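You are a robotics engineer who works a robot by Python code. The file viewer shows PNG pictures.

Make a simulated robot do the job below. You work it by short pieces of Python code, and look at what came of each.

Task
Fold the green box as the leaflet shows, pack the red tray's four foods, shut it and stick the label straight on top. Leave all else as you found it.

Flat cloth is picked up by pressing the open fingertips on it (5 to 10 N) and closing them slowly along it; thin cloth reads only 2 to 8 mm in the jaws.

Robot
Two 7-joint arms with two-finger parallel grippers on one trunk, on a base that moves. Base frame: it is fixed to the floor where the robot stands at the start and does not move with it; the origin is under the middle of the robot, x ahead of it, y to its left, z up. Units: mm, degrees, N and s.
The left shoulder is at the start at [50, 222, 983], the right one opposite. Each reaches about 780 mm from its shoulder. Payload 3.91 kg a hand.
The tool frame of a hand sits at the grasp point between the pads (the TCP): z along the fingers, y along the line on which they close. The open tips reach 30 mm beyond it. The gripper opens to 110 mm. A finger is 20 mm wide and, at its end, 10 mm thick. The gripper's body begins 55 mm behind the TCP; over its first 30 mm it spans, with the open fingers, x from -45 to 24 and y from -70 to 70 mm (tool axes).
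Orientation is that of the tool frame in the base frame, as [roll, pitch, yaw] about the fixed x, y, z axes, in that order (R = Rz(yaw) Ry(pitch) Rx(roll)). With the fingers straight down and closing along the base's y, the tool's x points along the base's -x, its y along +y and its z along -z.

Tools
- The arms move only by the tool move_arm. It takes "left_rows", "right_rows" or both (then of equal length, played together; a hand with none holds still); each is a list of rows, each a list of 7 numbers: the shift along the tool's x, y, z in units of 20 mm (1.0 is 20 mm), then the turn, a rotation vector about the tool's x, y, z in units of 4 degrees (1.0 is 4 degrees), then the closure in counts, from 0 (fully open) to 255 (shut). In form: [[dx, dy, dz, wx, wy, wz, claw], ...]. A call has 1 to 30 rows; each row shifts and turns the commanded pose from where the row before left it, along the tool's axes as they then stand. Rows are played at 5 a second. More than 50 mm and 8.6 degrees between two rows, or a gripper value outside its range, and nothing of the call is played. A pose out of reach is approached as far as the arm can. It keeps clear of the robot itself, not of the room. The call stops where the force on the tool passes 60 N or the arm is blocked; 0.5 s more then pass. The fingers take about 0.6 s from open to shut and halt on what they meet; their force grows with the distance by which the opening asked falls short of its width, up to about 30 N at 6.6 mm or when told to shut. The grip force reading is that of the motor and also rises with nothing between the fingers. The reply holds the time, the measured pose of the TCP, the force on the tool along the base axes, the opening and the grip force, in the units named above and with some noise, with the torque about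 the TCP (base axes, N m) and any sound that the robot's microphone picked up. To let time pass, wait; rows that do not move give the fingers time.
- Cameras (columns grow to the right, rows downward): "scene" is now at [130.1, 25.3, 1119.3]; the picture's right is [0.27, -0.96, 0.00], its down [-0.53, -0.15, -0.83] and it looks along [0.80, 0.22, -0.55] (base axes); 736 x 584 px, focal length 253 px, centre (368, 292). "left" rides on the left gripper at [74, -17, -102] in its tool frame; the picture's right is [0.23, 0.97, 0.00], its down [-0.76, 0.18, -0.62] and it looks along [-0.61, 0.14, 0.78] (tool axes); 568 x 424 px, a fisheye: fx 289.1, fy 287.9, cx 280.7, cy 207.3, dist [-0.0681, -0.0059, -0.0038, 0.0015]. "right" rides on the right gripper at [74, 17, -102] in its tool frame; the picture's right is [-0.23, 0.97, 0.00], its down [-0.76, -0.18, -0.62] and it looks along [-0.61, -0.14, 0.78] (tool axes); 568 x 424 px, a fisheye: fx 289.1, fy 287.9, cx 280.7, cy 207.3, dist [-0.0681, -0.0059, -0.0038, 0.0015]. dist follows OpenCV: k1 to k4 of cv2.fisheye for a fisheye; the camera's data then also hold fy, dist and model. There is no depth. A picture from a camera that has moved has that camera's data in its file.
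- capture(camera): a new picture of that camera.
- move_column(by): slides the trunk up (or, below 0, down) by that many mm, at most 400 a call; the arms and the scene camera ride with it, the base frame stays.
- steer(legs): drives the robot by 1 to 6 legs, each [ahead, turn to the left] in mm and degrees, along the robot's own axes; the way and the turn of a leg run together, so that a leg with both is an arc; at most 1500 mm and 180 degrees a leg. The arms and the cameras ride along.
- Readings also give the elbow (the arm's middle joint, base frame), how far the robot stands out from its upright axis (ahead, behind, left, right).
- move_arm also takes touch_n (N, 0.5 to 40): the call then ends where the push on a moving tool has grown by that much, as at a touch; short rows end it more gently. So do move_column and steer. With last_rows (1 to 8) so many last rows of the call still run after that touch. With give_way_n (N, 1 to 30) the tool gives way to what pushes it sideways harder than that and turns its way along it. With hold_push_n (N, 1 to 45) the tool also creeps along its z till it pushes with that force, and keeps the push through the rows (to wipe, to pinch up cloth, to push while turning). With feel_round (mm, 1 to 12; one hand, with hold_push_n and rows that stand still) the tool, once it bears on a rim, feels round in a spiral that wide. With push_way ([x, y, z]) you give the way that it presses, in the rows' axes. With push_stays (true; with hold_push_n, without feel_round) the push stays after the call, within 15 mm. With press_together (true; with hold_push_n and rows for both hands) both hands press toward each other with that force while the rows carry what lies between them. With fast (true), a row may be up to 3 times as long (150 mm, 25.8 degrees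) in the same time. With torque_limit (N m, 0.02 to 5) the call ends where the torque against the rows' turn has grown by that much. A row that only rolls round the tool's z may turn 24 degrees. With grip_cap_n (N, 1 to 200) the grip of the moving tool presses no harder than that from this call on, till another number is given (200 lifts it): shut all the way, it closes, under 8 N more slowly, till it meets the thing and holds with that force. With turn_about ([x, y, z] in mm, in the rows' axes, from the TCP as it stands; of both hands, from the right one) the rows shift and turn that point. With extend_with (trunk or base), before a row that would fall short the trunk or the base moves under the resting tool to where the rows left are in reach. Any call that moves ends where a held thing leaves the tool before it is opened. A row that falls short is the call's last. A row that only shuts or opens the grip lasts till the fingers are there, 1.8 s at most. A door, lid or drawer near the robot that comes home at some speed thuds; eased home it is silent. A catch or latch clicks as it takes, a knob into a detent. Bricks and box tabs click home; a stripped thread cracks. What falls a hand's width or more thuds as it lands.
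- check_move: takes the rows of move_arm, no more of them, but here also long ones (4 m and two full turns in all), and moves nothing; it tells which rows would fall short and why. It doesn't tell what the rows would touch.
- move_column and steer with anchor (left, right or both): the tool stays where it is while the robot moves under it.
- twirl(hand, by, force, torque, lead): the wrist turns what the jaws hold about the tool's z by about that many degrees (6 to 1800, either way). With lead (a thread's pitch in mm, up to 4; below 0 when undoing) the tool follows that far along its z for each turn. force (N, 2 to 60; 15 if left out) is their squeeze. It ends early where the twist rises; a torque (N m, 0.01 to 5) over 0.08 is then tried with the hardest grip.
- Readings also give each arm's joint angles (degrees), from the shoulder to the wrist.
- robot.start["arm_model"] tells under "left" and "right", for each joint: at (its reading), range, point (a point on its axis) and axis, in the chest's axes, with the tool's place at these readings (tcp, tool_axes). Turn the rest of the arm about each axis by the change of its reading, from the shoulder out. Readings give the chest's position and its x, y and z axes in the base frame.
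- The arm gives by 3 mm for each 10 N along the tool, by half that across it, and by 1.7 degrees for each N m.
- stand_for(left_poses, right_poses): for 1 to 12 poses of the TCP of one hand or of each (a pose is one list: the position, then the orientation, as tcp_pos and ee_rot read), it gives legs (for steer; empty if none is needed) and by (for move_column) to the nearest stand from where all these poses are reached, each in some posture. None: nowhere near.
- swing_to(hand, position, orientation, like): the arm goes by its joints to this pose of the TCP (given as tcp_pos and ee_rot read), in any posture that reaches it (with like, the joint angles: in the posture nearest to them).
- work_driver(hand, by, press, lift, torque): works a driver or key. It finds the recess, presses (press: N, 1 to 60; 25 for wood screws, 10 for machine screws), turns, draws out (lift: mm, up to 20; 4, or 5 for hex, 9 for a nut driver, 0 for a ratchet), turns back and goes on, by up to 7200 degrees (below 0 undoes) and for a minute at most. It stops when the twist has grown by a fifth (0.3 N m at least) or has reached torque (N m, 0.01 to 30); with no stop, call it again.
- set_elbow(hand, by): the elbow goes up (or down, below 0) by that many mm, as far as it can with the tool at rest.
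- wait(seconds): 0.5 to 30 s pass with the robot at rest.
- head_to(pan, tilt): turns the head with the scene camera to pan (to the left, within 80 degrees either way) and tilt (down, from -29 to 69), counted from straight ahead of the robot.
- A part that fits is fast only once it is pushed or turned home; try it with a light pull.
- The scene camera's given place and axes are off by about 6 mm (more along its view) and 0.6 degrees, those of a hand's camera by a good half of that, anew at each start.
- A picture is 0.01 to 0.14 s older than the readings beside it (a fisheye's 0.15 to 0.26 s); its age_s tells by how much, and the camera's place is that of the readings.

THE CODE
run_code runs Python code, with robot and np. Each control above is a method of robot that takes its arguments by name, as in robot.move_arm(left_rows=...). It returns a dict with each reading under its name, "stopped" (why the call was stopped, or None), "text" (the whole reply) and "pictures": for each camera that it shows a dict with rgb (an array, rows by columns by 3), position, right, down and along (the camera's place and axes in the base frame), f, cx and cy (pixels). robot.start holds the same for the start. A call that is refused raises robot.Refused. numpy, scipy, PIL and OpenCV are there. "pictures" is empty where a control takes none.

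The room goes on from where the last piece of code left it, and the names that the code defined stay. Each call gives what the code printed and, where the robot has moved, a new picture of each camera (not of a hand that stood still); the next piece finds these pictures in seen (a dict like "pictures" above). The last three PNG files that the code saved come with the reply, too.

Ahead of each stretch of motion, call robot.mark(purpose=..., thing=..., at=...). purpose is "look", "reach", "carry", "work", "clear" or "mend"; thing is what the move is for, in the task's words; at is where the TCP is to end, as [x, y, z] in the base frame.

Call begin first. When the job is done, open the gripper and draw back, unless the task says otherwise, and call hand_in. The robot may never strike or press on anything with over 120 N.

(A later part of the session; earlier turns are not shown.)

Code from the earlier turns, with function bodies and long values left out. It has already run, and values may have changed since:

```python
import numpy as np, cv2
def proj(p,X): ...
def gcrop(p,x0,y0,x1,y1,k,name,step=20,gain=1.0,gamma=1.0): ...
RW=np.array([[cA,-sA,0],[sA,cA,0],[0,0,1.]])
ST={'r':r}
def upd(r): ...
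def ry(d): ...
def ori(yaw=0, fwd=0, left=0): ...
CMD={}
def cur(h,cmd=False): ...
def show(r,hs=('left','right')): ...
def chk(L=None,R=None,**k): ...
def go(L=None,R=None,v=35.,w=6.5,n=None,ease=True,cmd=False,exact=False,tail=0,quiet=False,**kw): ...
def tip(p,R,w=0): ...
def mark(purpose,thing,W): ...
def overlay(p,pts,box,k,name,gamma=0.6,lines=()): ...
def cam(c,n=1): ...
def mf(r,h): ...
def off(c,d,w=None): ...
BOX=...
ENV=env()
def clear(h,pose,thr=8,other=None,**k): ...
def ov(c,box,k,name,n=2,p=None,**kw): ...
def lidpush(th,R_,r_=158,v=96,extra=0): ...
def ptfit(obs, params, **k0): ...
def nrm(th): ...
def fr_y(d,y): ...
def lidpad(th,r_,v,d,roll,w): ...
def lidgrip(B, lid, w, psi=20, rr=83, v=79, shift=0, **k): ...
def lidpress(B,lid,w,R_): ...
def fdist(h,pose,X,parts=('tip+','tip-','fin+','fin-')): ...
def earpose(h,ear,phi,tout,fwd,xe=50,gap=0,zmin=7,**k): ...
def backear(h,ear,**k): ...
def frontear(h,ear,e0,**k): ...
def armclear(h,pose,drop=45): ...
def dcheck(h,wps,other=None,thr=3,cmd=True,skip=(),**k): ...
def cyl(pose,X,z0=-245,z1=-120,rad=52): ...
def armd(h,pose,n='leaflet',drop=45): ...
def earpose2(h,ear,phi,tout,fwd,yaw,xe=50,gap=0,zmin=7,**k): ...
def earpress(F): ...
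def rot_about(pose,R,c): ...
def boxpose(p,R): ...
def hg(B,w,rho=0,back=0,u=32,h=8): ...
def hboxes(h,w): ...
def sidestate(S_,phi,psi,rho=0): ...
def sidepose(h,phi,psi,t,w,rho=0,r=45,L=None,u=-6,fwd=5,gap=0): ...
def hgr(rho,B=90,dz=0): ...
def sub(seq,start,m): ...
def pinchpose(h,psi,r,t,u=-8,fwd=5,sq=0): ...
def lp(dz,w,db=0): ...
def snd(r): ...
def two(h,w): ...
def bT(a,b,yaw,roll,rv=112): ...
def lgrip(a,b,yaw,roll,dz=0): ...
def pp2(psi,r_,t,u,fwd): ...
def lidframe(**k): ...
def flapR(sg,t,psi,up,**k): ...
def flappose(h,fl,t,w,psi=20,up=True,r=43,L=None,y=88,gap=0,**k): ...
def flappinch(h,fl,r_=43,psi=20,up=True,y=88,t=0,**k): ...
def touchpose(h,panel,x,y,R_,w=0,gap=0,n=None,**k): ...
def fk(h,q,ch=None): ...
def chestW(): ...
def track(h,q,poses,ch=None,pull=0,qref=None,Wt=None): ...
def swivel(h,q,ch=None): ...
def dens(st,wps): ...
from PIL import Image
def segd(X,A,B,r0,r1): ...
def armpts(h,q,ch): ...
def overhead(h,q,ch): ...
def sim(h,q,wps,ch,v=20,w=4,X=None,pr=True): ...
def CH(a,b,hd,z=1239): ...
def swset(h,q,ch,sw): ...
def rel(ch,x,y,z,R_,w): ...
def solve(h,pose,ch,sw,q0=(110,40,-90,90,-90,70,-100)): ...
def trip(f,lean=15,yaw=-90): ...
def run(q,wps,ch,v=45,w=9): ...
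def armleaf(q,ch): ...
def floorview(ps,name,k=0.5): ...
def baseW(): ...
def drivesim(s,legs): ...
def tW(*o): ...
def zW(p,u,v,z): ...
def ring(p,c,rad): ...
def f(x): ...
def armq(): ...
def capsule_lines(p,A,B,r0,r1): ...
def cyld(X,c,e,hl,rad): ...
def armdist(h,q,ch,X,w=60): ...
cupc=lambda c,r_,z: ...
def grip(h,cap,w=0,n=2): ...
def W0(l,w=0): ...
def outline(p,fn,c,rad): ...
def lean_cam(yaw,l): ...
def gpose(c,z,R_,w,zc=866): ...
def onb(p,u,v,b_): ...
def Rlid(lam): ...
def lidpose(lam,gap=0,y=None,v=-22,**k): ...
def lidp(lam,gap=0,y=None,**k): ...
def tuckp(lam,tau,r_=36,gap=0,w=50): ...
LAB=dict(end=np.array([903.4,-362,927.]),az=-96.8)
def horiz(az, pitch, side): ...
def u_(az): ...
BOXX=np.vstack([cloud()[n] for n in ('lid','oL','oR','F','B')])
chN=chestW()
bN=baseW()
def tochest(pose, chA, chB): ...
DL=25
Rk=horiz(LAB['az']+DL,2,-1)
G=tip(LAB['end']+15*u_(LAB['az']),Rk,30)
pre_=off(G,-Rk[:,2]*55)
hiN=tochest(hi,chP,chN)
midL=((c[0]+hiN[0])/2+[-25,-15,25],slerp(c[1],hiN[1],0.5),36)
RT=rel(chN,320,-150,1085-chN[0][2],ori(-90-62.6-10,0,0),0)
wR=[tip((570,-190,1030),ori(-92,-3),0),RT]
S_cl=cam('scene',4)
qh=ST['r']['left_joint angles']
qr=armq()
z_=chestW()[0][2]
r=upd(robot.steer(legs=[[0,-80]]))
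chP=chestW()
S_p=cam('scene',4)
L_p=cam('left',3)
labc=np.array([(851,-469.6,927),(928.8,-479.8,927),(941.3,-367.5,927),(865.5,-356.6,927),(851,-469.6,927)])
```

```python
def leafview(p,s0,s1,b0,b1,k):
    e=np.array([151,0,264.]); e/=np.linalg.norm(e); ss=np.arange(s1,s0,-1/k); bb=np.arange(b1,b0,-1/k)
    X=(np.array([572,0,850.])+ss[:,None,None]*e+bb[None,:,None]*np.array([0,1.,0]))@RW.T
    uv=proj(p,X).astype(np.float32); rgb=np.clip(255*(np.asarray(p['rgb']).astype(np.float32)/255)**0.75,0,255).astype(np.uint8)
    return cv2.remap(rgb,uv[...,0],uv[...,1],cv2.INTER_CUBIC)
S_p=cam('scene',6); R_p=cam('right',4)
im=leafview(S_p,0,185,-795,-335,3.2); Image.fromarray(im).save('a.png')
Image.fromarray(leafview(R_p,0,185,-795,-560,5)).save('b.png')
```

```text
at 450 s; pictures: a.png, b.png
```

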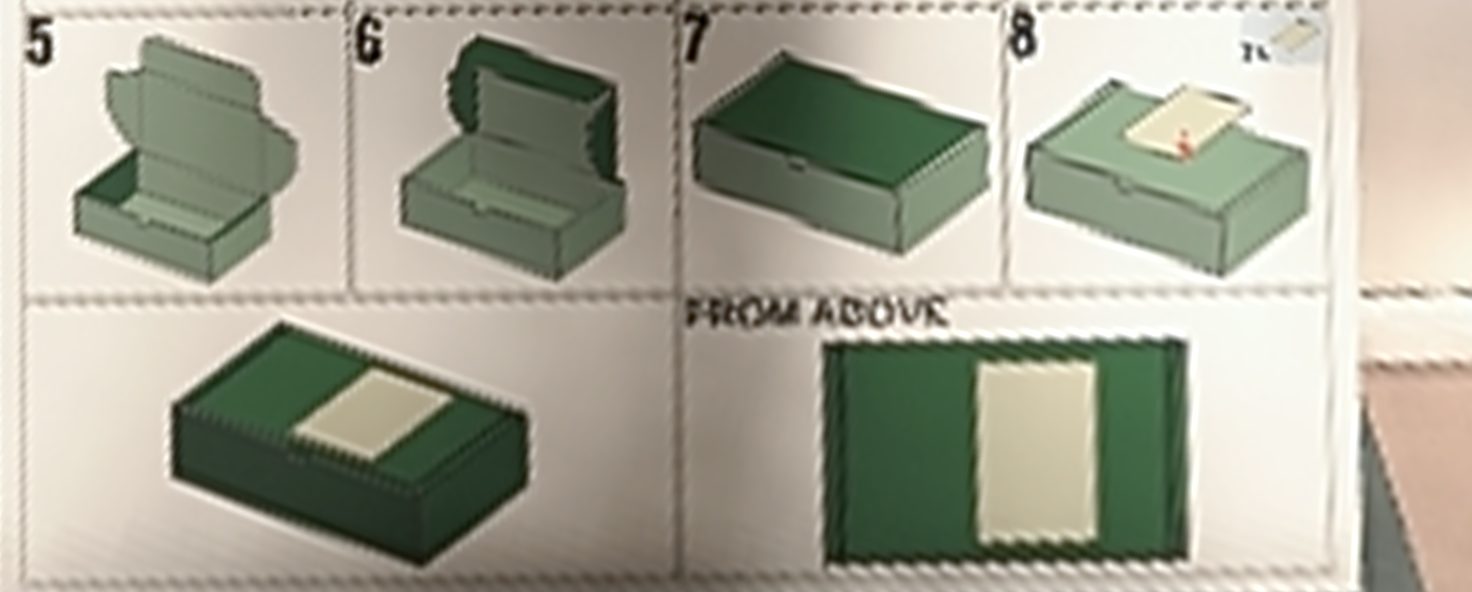

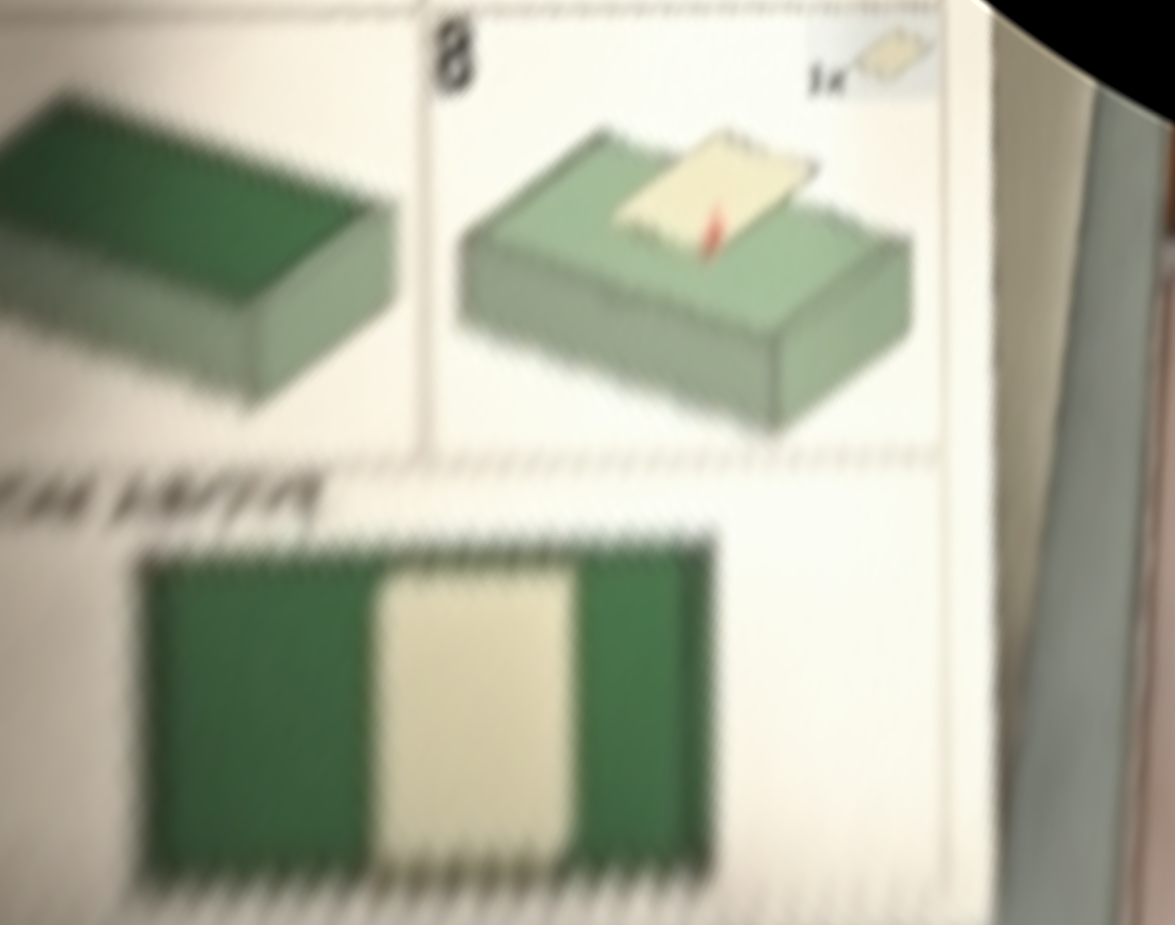

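```python
LAB['end'][2]=927.3
G=tip(LAB['end']+14*u_(LAB['az']),Rk,30); pre_=off(G,-Rk[:,2]*30)
sim('left',ST['r']['left_joint angles'],[off(G,-Rk[:,2]*60+np.array([0,0,12])),pre_,G],chP,X=BOXX)
r=go(L=[off(G,-Rk[:,2]*60+np.array([0,0,12])),pre_],v=20,w=4)
L_q=cam('left',3); overlay(L_q,[],(160,20,440,260),4.2,'a.png',lines=[labc+[0,0,0.3]]);
```

```text
tip [ 883. -319.  941.] q [ 20.  45.  -4.  43. 135. -85. -17.] sw -37 elb [ 554. -188. 1048.] min leaf arm/hand, over, X [118. 102. 181.  38.] err 0
tip [ 892. -347.  928.] q [ 22.  41.  -6.  41. 133. -83. -18.] sw -40 elb [ 563. -204. 1041.] min leaf arm/hand, over, X [ 99. 110. 181.  31.] err 0
tip [ 902. -376.  927.] q [ 23.  39.  -7.  43. 132. -79. -17.] sw -42 elb [ 567. -216. 1035.] min leaf arm/hand, over, X [ 86. 105. 181.  31.] err 0
L tcp [ 882.6 -318.3  929.6] tip [ 891.8 -346.8  928.6] z [0.31, -0.95, -0.03] F [-0.2 -0.7 -0.9] w 30.4 g 0.1 elb [ 563. -209. 1037.] q [ 22.  41.  -4.  41. 131. -84. -18.]
  > left joints allow a turn about the tool's z of: [160.0, -200.0]
at 452 s; pictures: scene, left, a.png
```

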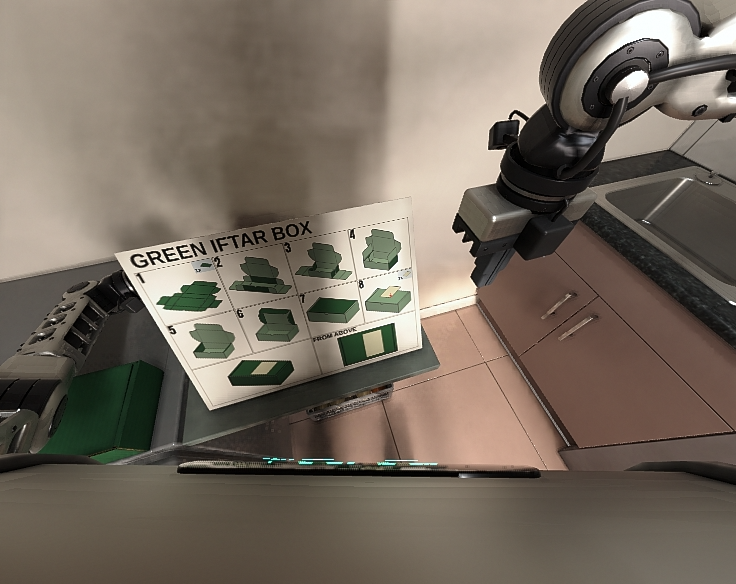

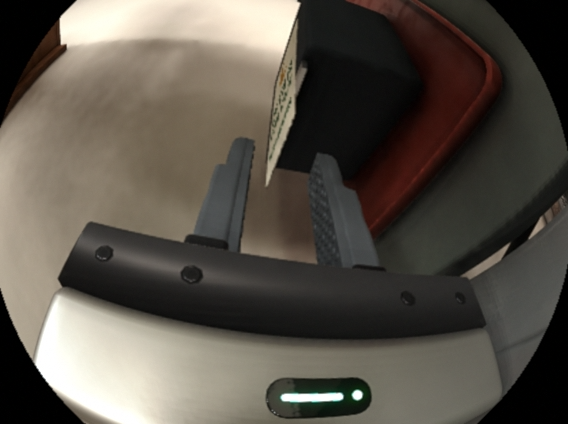

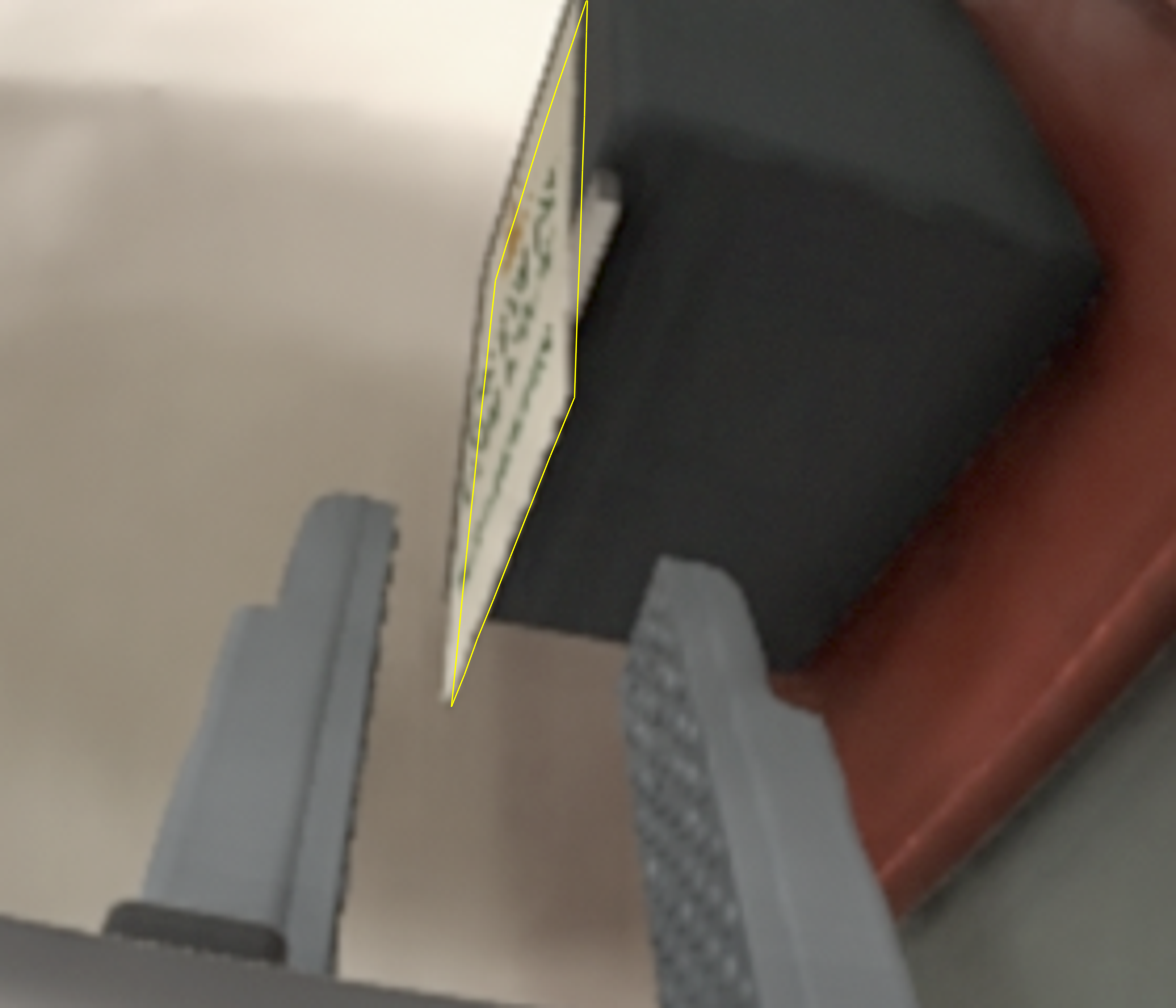

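```python
LAB['end'][2]=928.2; Rk=horiz(LAB['az']+DL,0.7,-1)
G=tip(LAB['end']+14*u_(LAB['az']),Rk,24)
r=go(L=[G],v=9,w=2)
r=go(L=[(G[0],G[1],12),(G[0],G[1],4),(G[0],G[1],0),(G[0],G[1],0)],exact=True,cmd=True,tail=1); print(mf(r,'left'),snd(r))
L_q=cam('left',3); overlay(L_q,[],(160,0,440,240),4.2,'a.png',lines=[labc+[0,0,1.2]]);
```

```text
L tcp [ 892.8 -348.5  928.1] tip [ 902.3 -377.   927.6] z [0.32, -0.95, -0.02] F [ 0.3  0.3 -0.6] w 24.3 g 0.2 elb [ 567. -221. 1029.] q [ 23.  38.  -4.  43. 130. -80. -17.]
  > left joints allow a turn about the tool's z of: [160.0, -200.0]
L tcp [ 893.4 -348.1  930.5] tip [ 902.9 -376.5  930.2] z [0.32, -0.95, -0.01] F [0.9 0.2 3.3] w 0.1 g 30.0 elb [ 564. -219. 1032.] q [ 23.  38.  -4.  43. 131. -80. -17.]
  > left joints allow a turn about the tool's z of: [160.0, -200.0]
[-0.1  0.1  1.2] []
at 455 s; pictures: scene, left, a.png
```

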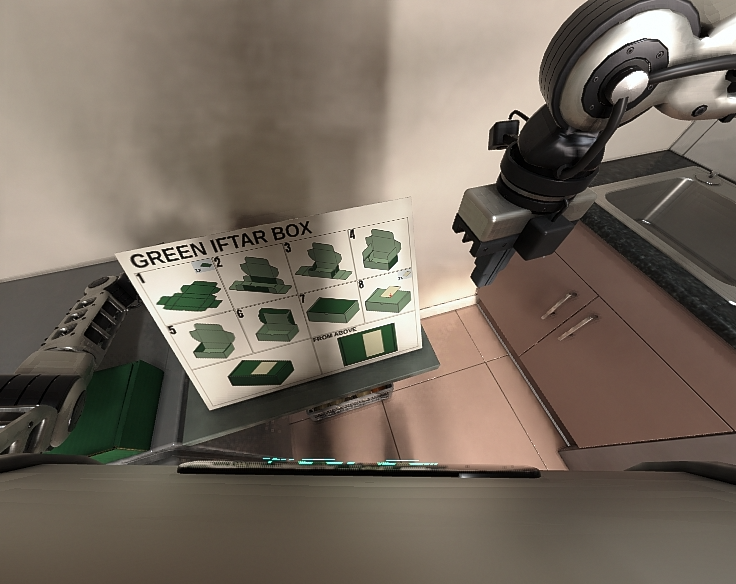

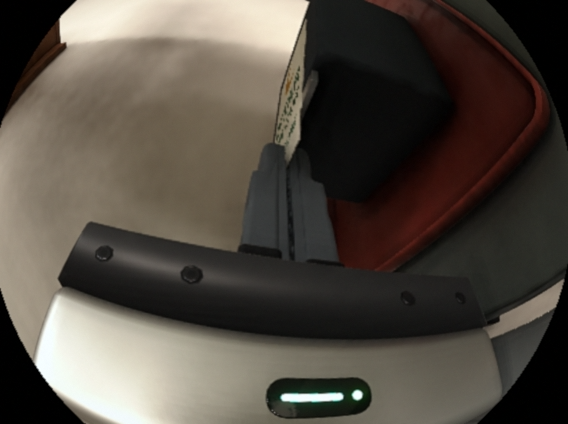

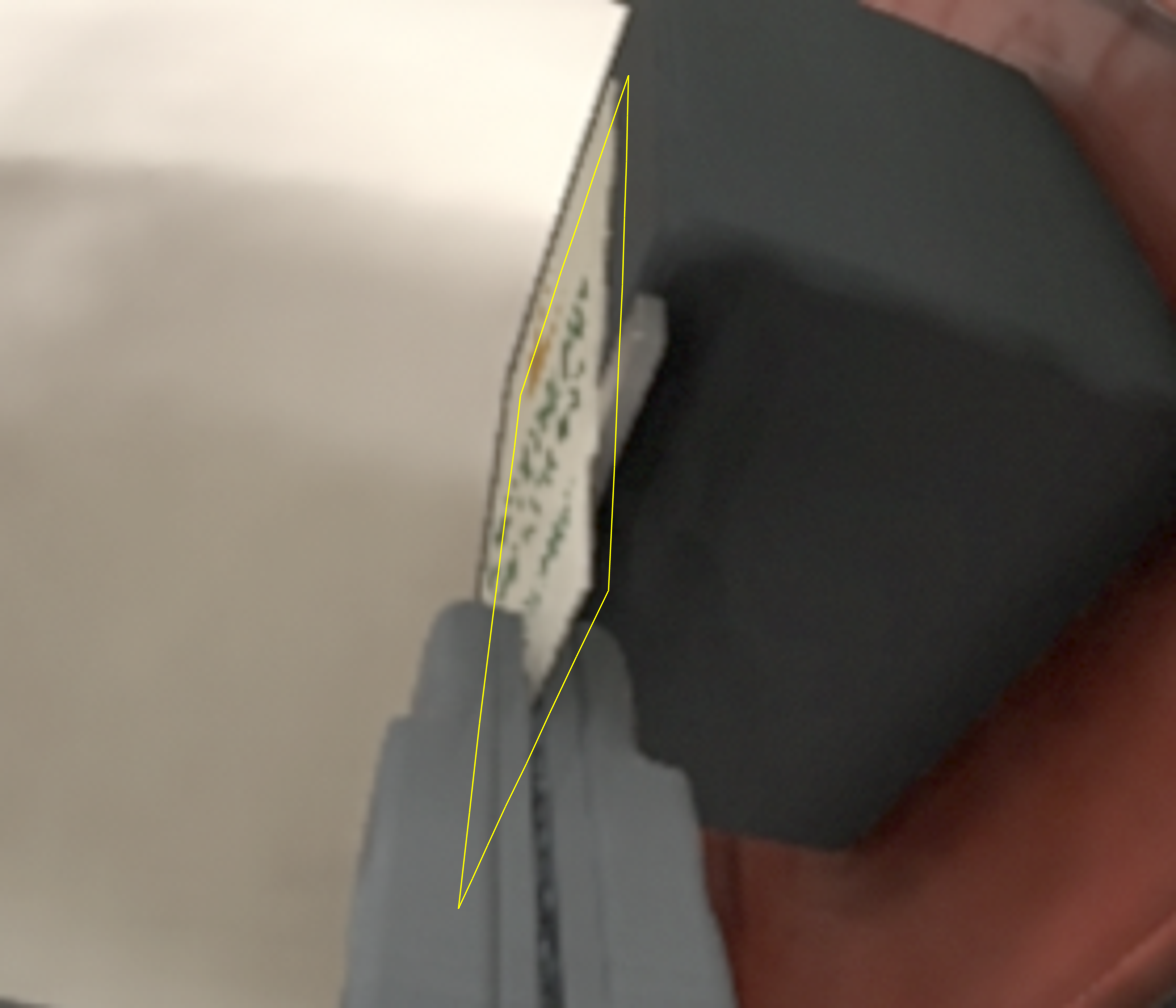

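```python
c=cur('left'); out=-u_(LAB['az'])
mark('work','label',c[0]+out*22+[0,0,14])
r=go(L=[off(c,out*22+np.array([0,0,14]))],v=4,ease=False,touch_n=12); print(mf(r,'left'),snd(r))
L_q=cam('left',3)
dsp=[[(843.4,-384.6,926),(959.4,-401.3,926),(959.4,-401.3,854),(843.4,-384.6,854),(843.4,-384.6,926)]]
overlay(L_q,[],(160,0,560,260),3.2,'a.png',lines=[labc+[0,0,2]]+dsp); overlay(L_p,[],(260,0,560,260),3.2,'b.png',lines=dsp);
```

```text
L tcp [ 893.7 -325.1  943.2] tip [ 903.3 -353.5  942.7] z [0.32, -0.95, -0.02] F [ 0.6 -0.3  0.7] w 0.1 g 30.1 elb [ 567. -211. 1039.] q [ 24.  40.  -4.  42. 131. -83. -16.]
  > left joints allow a turn about the tool's z of: [160.0, -190.0]
[ 0.6 -0.3  0.7] []
at 457 s; pictures: scene, left, a.png, b.png
```

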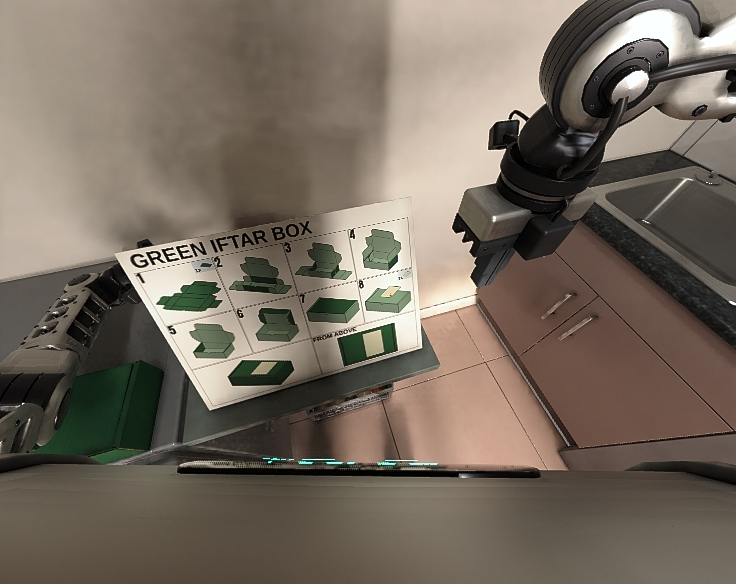

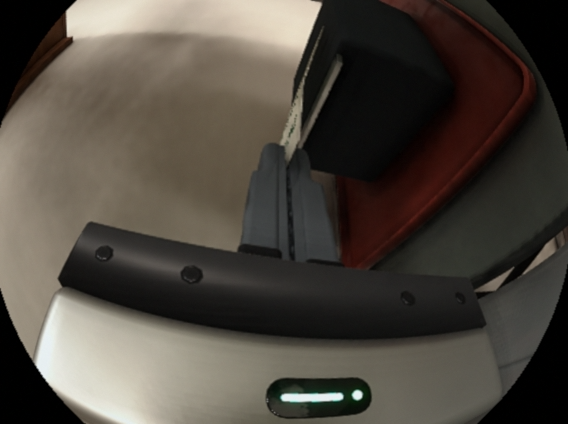

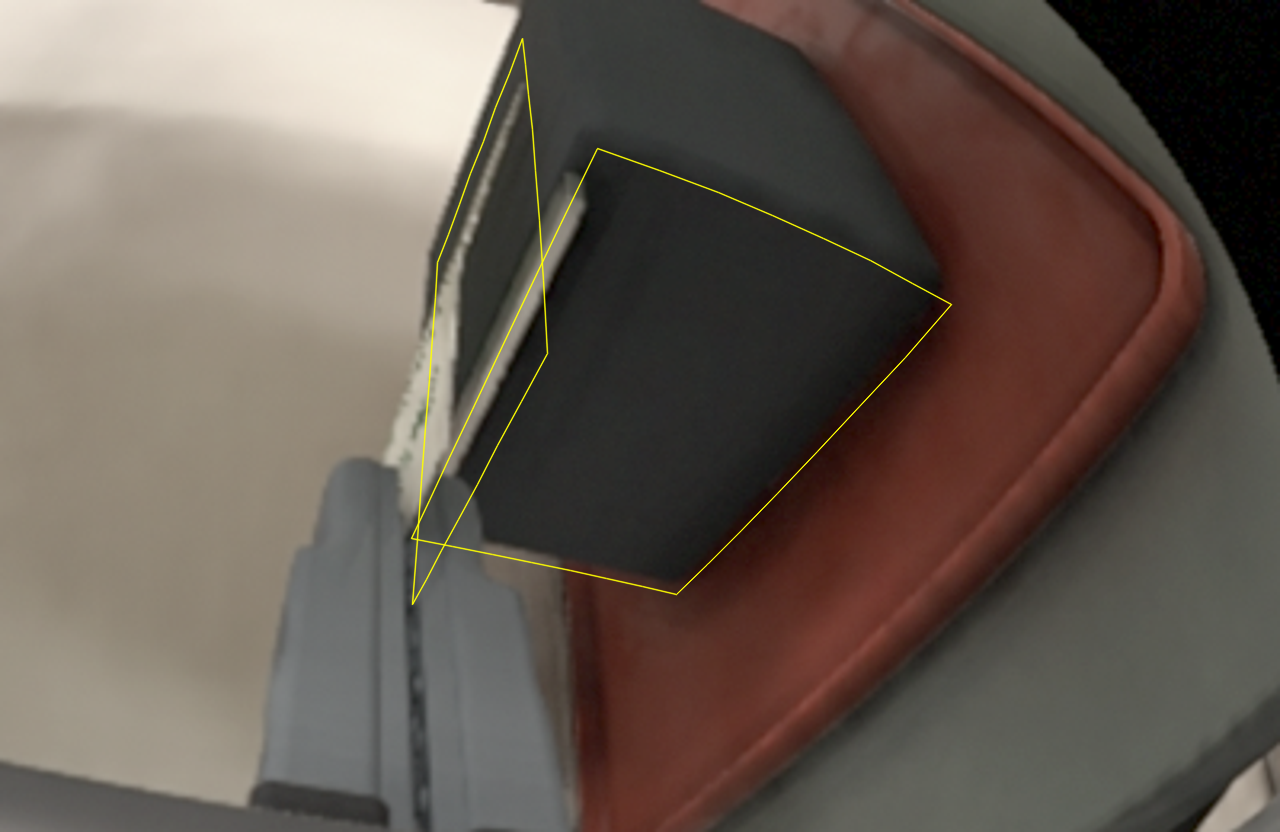

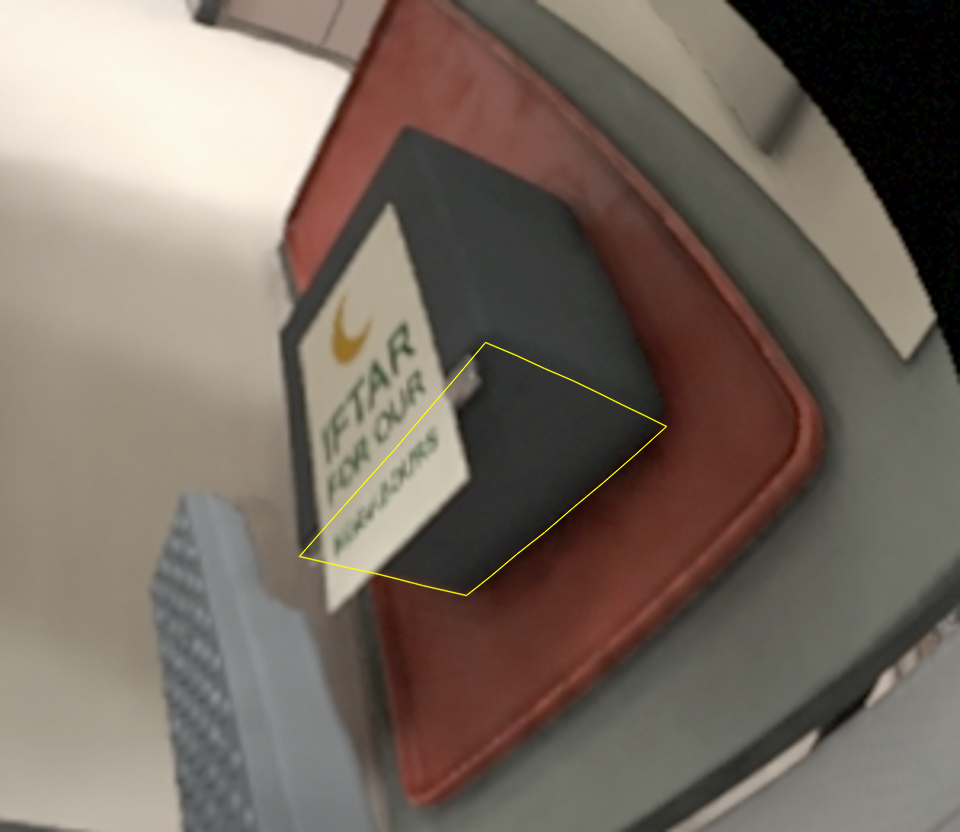

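```python
c=cur('left'); Hh_=tip((868,-285,1045),Rk,0)
mark('carry','label',(535,-158,935))
r=go(L=[off(c,(0,12,40)),Hh_],v=18)
L_h=cam('left',3); S_h=cam('scene',3)
gcrop(L_h,180,0,420,220,5,'a.png',gamma=0.7,step=10); gcrop(S_h,20,190,200,320,6,'b.png',gamma=0.8,step=10)
```

```text
L tcp [ 859.1 -255.6 1044.2] tip [ 868.2 -284.2 1043.9] z [0.3, -0.95, -0.01] F [ 0.1 -0.1  0.2] w 0.1 g 29.7 elb [ 522. -143. 1076.] q [ 10.  54.   7.  61. 140. -83.  -3.]
  > left joints allow a turn about the tool's z of: [180.0, -180.0]
at 459 s; pictures: scene, left, a.png, b.png
```

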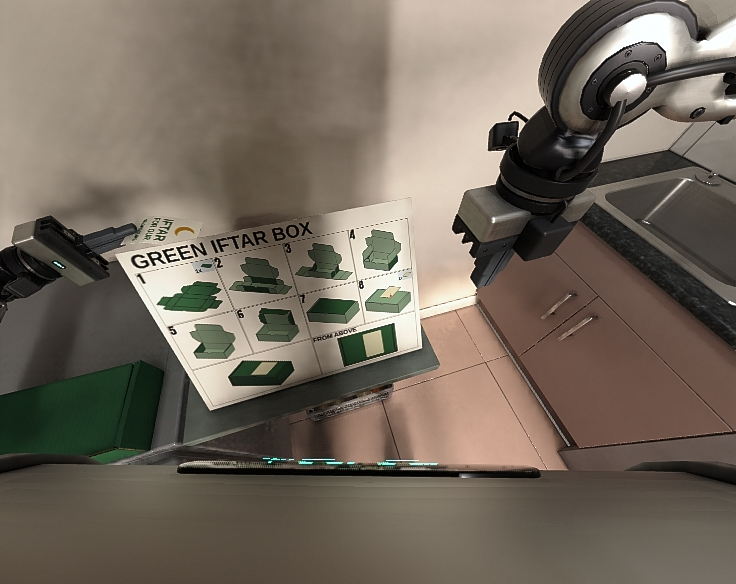

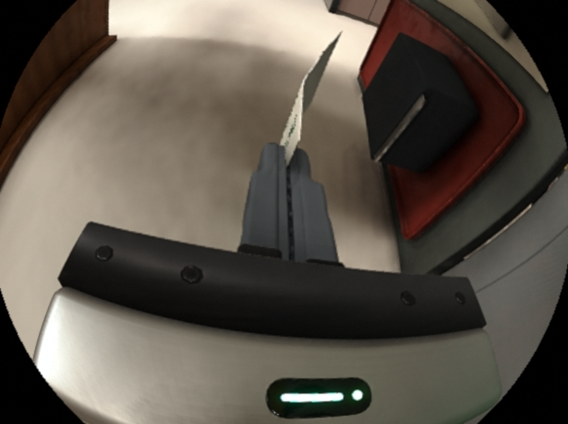

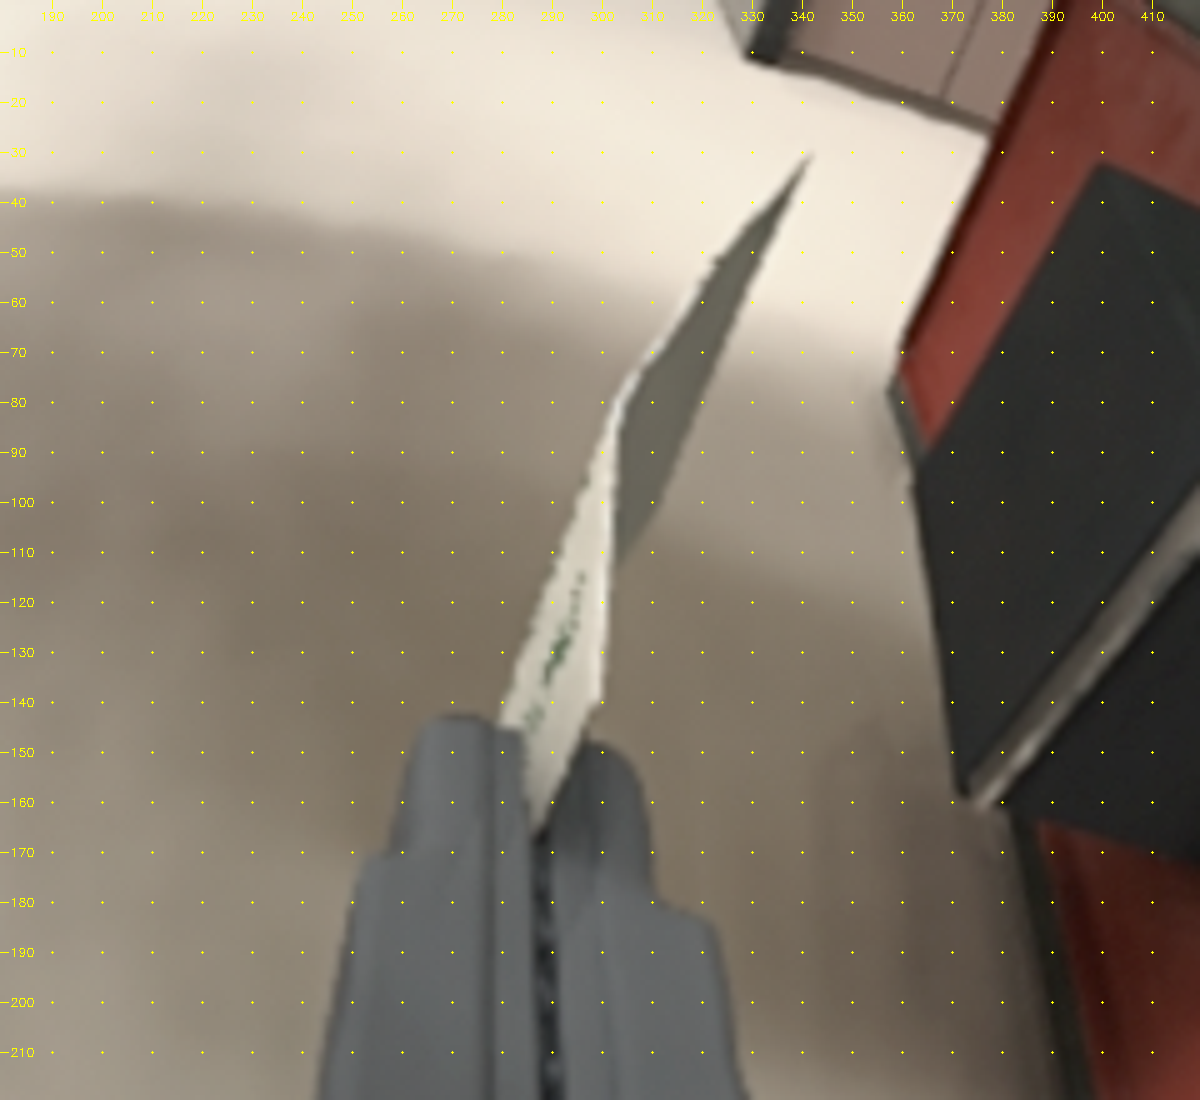

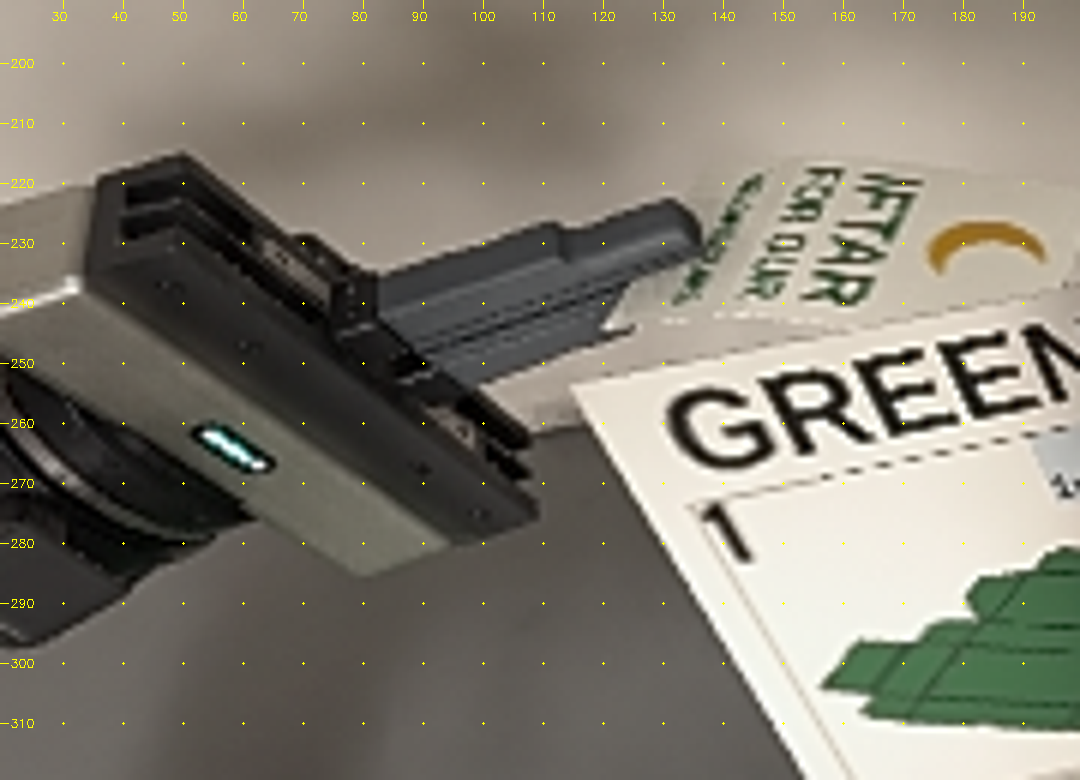

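```python
bN=baseW(); z_=chestW()[0][2]; qh=ST['r']['left_joint angles']; qr=armq()
print(min(min(armdist('right',qr,CH(bN[0],bN[1],h_,z_),ENV['leaflet'],0)) for h_ in range(-16,64,5)),min(min(armdist('left',qh,CH(bN[0],bN[1],h_,z_),BOXX,0)) for h_ in range(-16,64,5)))
r=upd(robot.steer(legs=[[0,76]])); show(r); print(baseW()); CMD.clear()
chQ=chestW(); S_q=cam('scene',5); R_q=cam('right',3); L_q=cam('left',3)
ov('scene',(320,190,480,330),7,'a.png',p=S_q); gcrop(S_q,100,170,260,300,7,'b.png',gamma=0.8,step=10)
```

```text
41.446455221419264 59.7898595723082
L tcp [ 132.9   60.1 1043.3] tip [ 162.8   62.3 1043.1] z [1.0, 0.07, -0.01] F [0.9 0.3 0.3] w 0.1 g 30.3 elb [ -57. -242. 1071.] q [ 10.  54.   7.  60. 140. -83.  -3.]
R tcp [ 587.1 -359.7 1116.7] tip [ 587.1 -359.8 1086.7] z [0.0, -0.0, -1.0] F [-0.3 -0.6 -0.5] w 0.5 g 0.1 elb [ 788. -565. 1345.] q [ 119.   47. -108.  129.  -72.   81.   61.]
(np.float64(293.361914250859), np.float64(-559.8129038054336), 59.99999999999999)
at 463 s; pictures: scene, right, left, a.png, b.png
```

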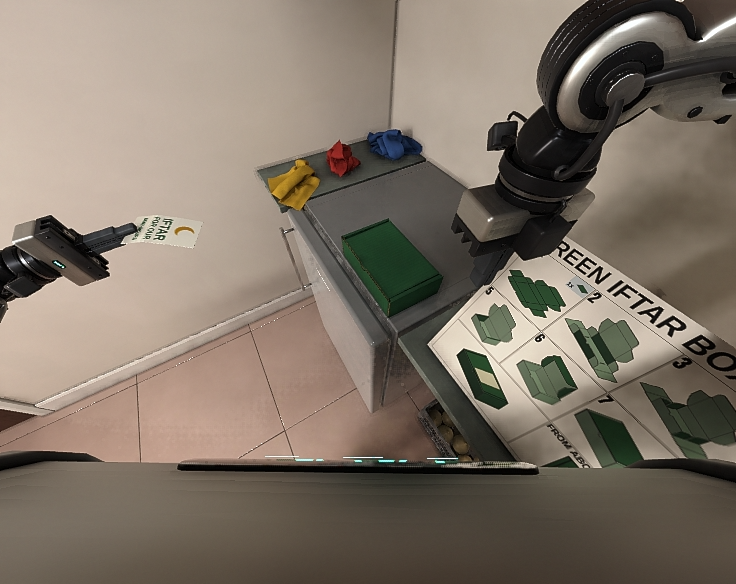

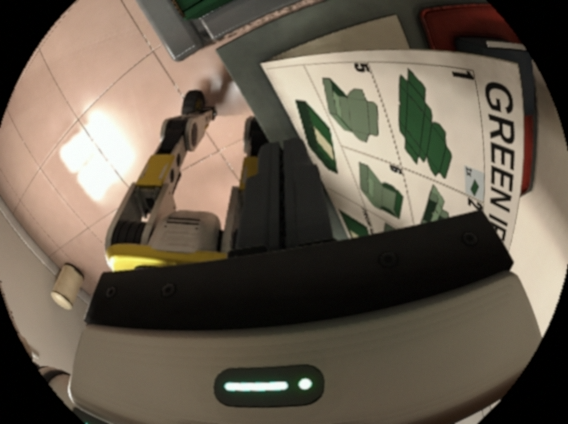

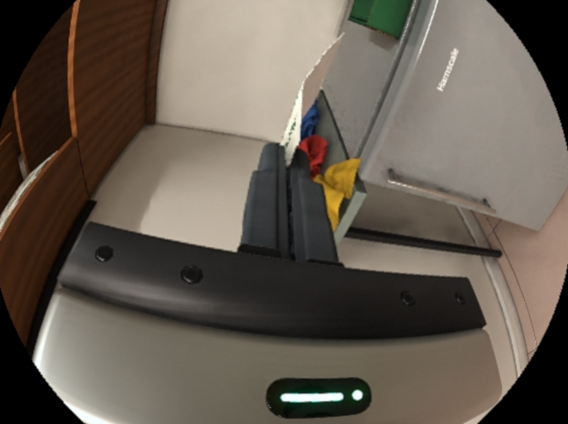

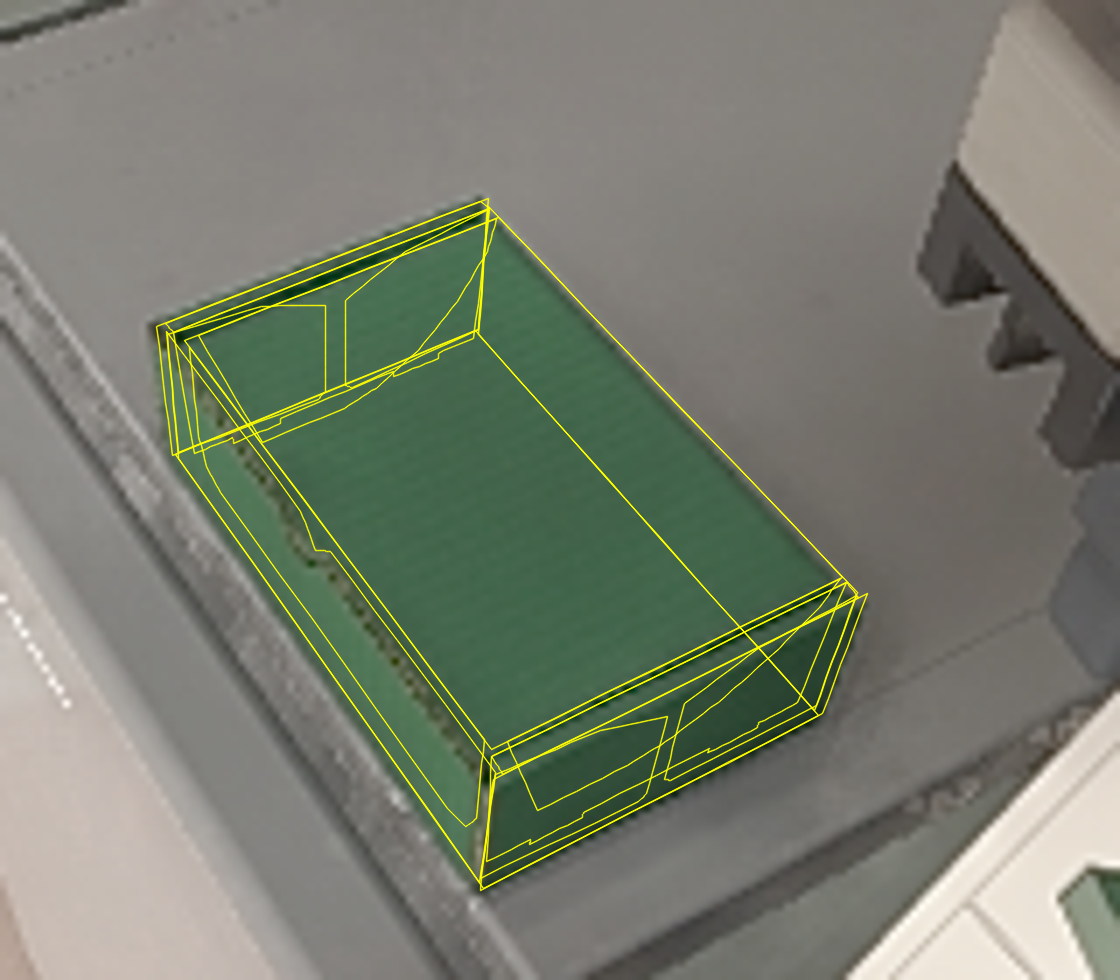

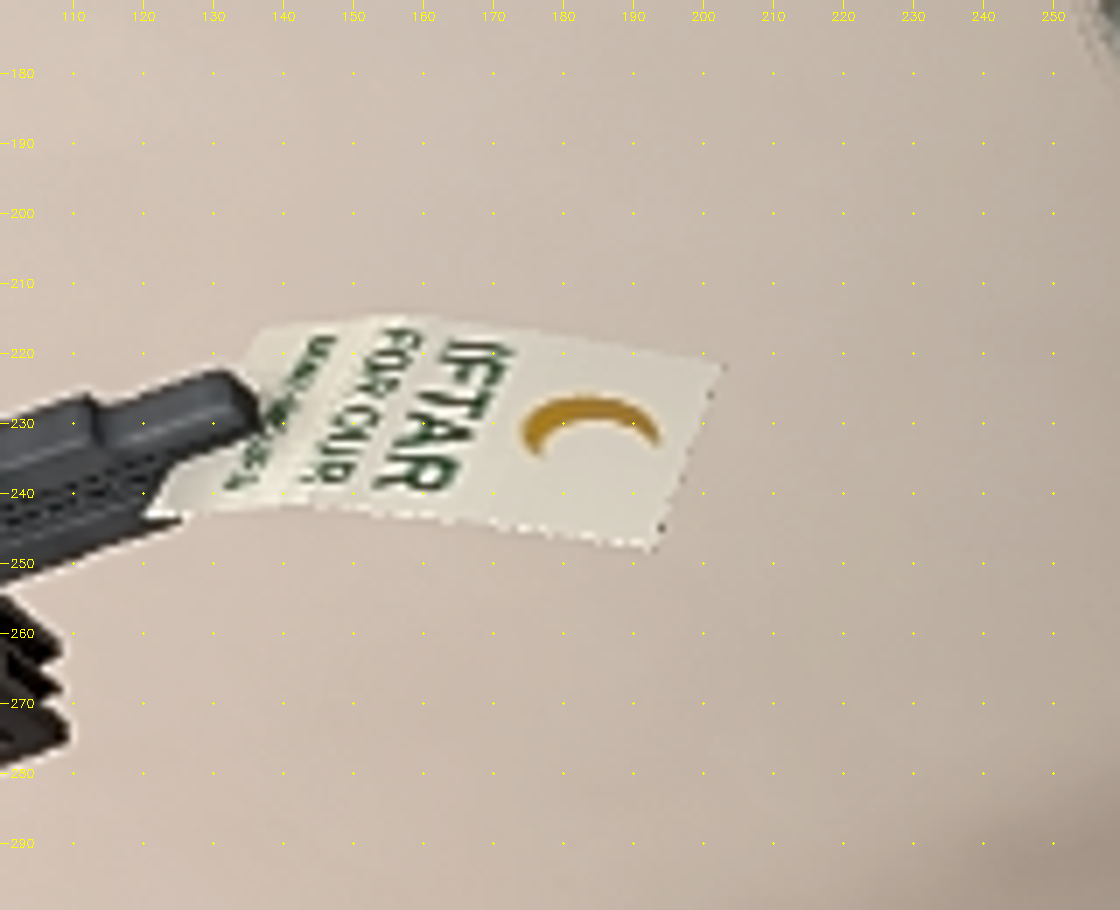

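```python
gcrop(S_q,330,205,455,325,8,'a.png',gamma=0.55,step=10)
top=[zW(S_cl,*uv,918.5) for uv in [(353.5,234.7),(401.7,218.3),(455.3,279.5),(399.8,303)]]; print(np.array(top).tolist(),np.mean(top,0))
PIT=6; Rpl=ry(PIT)@horiz(25.4,0.4,-1); print(Rpl[:,2])
Hov=tip((566,-146.8,966),Rpl,0)
wL=[tip((400,-45,1015),ry(3)@horiz(17,0.4,-1),0),tip((520,-130,985),Rpl,0),Hov]
sim('left',ST['r']['left_joint angles'],wL+[tip((562,-146.8,934),Rpl,0)],chQ,X=BOXX)
RH=tip((655,-150,990),ori(-90,-4),0); wR=[tip((620,-250,1060),ori(-120,-2),0),RH]
sim('right',armq(),wR+[tip((645,-148,918),ori(-90,-4),0),tip((560,-148,918),ori(-90,-4),0)],chQ)
print(clear('left',Hov,other=RH),'|',clear('left',tip((562,-146.8,934),Rpl,0),other=tip((645,-148,918),ori(-90,-4),0)))
chk(L=wL,R=wR);
```

```text
[[529.1, -15.2, 918.5], [669.4, -15.7, 918.5], [667.7, -245.2, 918.5], [528.8, -243.0, 918.5]] [ 598.8 -129.8  918.5]
[ 0.9  0.4 -0.1]
tip [ 400.  -45. 1015.] q [ -0.  45. -16. 110. 114. -19.  18.] sw -34 elb [ -39. -285. 1028.] min leaf arm/hand, over, X [436. 333. 380. 159.] err 0
tip [ 520. -130.  985.] q [ 37.  42. -78. 114. 135.  36.   2.] sw -21 elb [  41. -188. 1058.] min leaf arm/hand, over, X [268. 170. 380.  59.] err 0
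tip [ 566. -147.  966.] q [ 37.  32. -79. 106. 134.  37.   0.] sw -27 elb [  87. -195. 1035.] min leaf arm/hand, over, X [215. 118. 380.  36.] err 0
tip [ 562. -147.  934.] q [ 33.  31. -78. 101. 125.  35.   7.] sw -29 elb [  85. -209. 1022.] min leaf arm/hand, over, X [209. 106. 380.   4.] err 0
tip [ 620. -250. 1060.] q [ 111.   34. -110.  103.  -73.   78.   63.] sw 18 elb [ 767. -498. 1329.] min leaf arm/hand, over, X [138.  66.  54.] err 0
tip [ 655. -150.  990.] q [  97.   20. -108.   69.  -74.   76.   15.] sw 17 elb [ 731. -426. 1269.] min leaf arm/hand, over, X [89. 62. 74.] err 0
tip [ 645. -148.  918.] q [  89.   17. -111.   66.  -78.   69.   16.] sw 18 elb [ 721. -414. 1231.] min leaf arm/hand, over, X [ 44. 141. 136.] err 0
tip [ 560. -148.  918.] q [  90.   11. -111.   73.  -79.   68.   29.] sw 18 elb [ 695. -392. 1235.] min leaf arm/hand, over, X [ 48. 143. 154.] err 0
 | fin+/F 5; tip+/lid 7; fin+/lid 4; fin+/tuck 5
check(15): every row is in reach
at 463 s; pictures: scene, a.png
```

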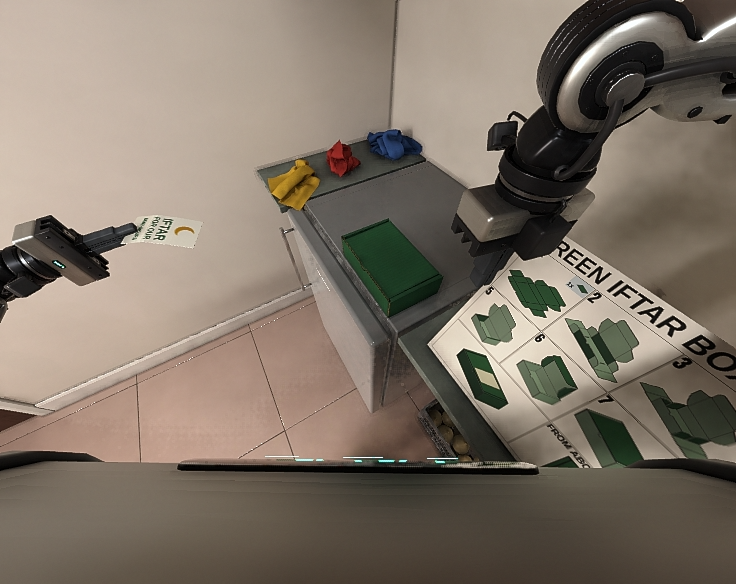

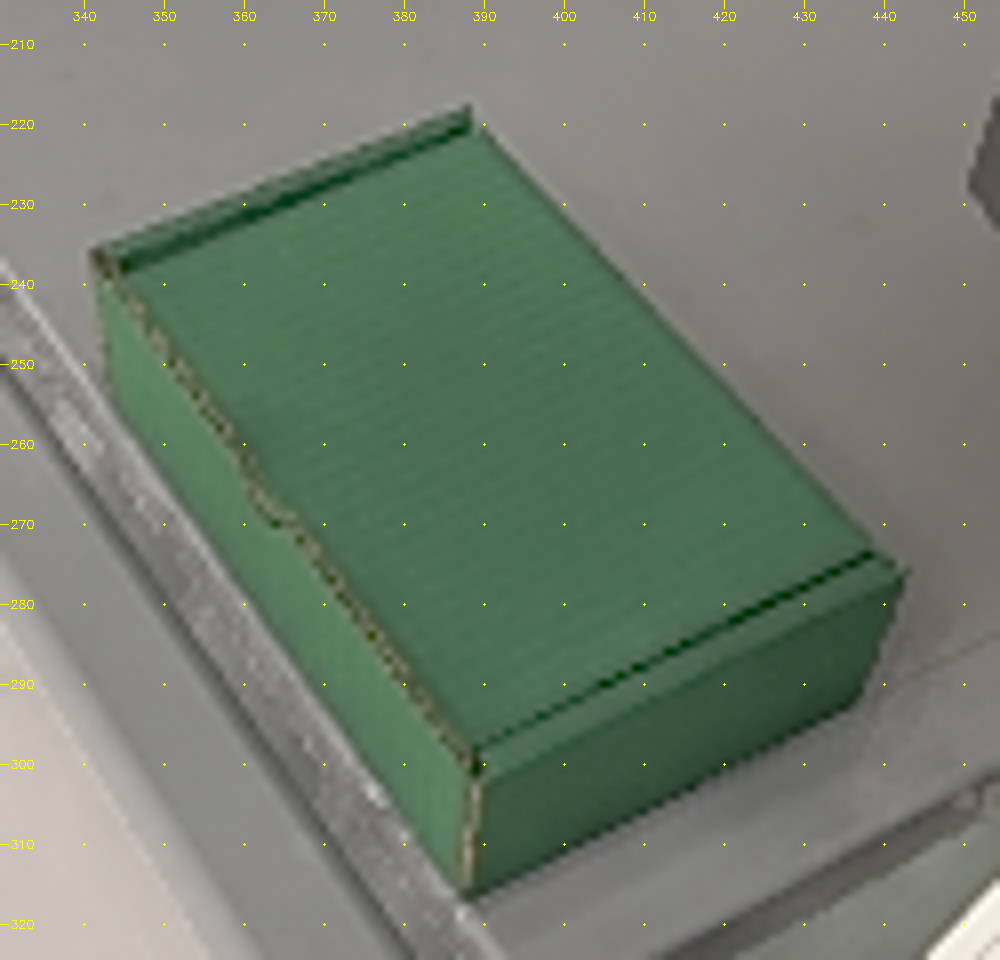

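```python
BOX.update(a=600.7,b=-129,yaw=-0.3)
Hov=tip((564,-147.3,966),Rpl,0); wL[-1]=Hov
mark('carry','label',Hov[0])
r=go(L=wL,R=wR,v=26,w=4,tail=2)
S_v=cam('scene',5); R_v=cam('right',4); L_v=cam('left',3)
gcrop(S_v,330,205,455,325,8,'a.png',gamma=0.7,step=10); gcrop(R_v,60,0,460,260,3.4,'b.png',gamma=0.7,step=20); gcrop(L_v,180,0,460,220,4,'c.png',gamma=0.7,step=20)
```

```text
L tcp [ 536.6 -159.8  972.6] tip [ 563.5 -146.9  969.5] z [0.9, 0.43, -0.1] F [-0.5  0.2  0. ] w 0.1 g 30.1 elb [  83. -200. 1035.] q [ 35.  32. -77. 107. 135.  37.  -2.]
R tcp [ 656.1 -149.7 1020.1] tip [ 654.  -149.7  990.2] z [-0.07, 0.0, -1.0] F [ 0.2  0.1 -0.4] w 0.5 g 0.1 elb [ 729. -426. 1267.] q [  96.   20. -107.   69.  -76.   77.   16.]
  > left joints allow a turn about the tool's z of: [220.0, -230.0]
  > right joints allow a turn about the tool's z of: [160.0, -180.0]
at 468 s; pictures: scene, right, left, a.png, b.png, c.png
```

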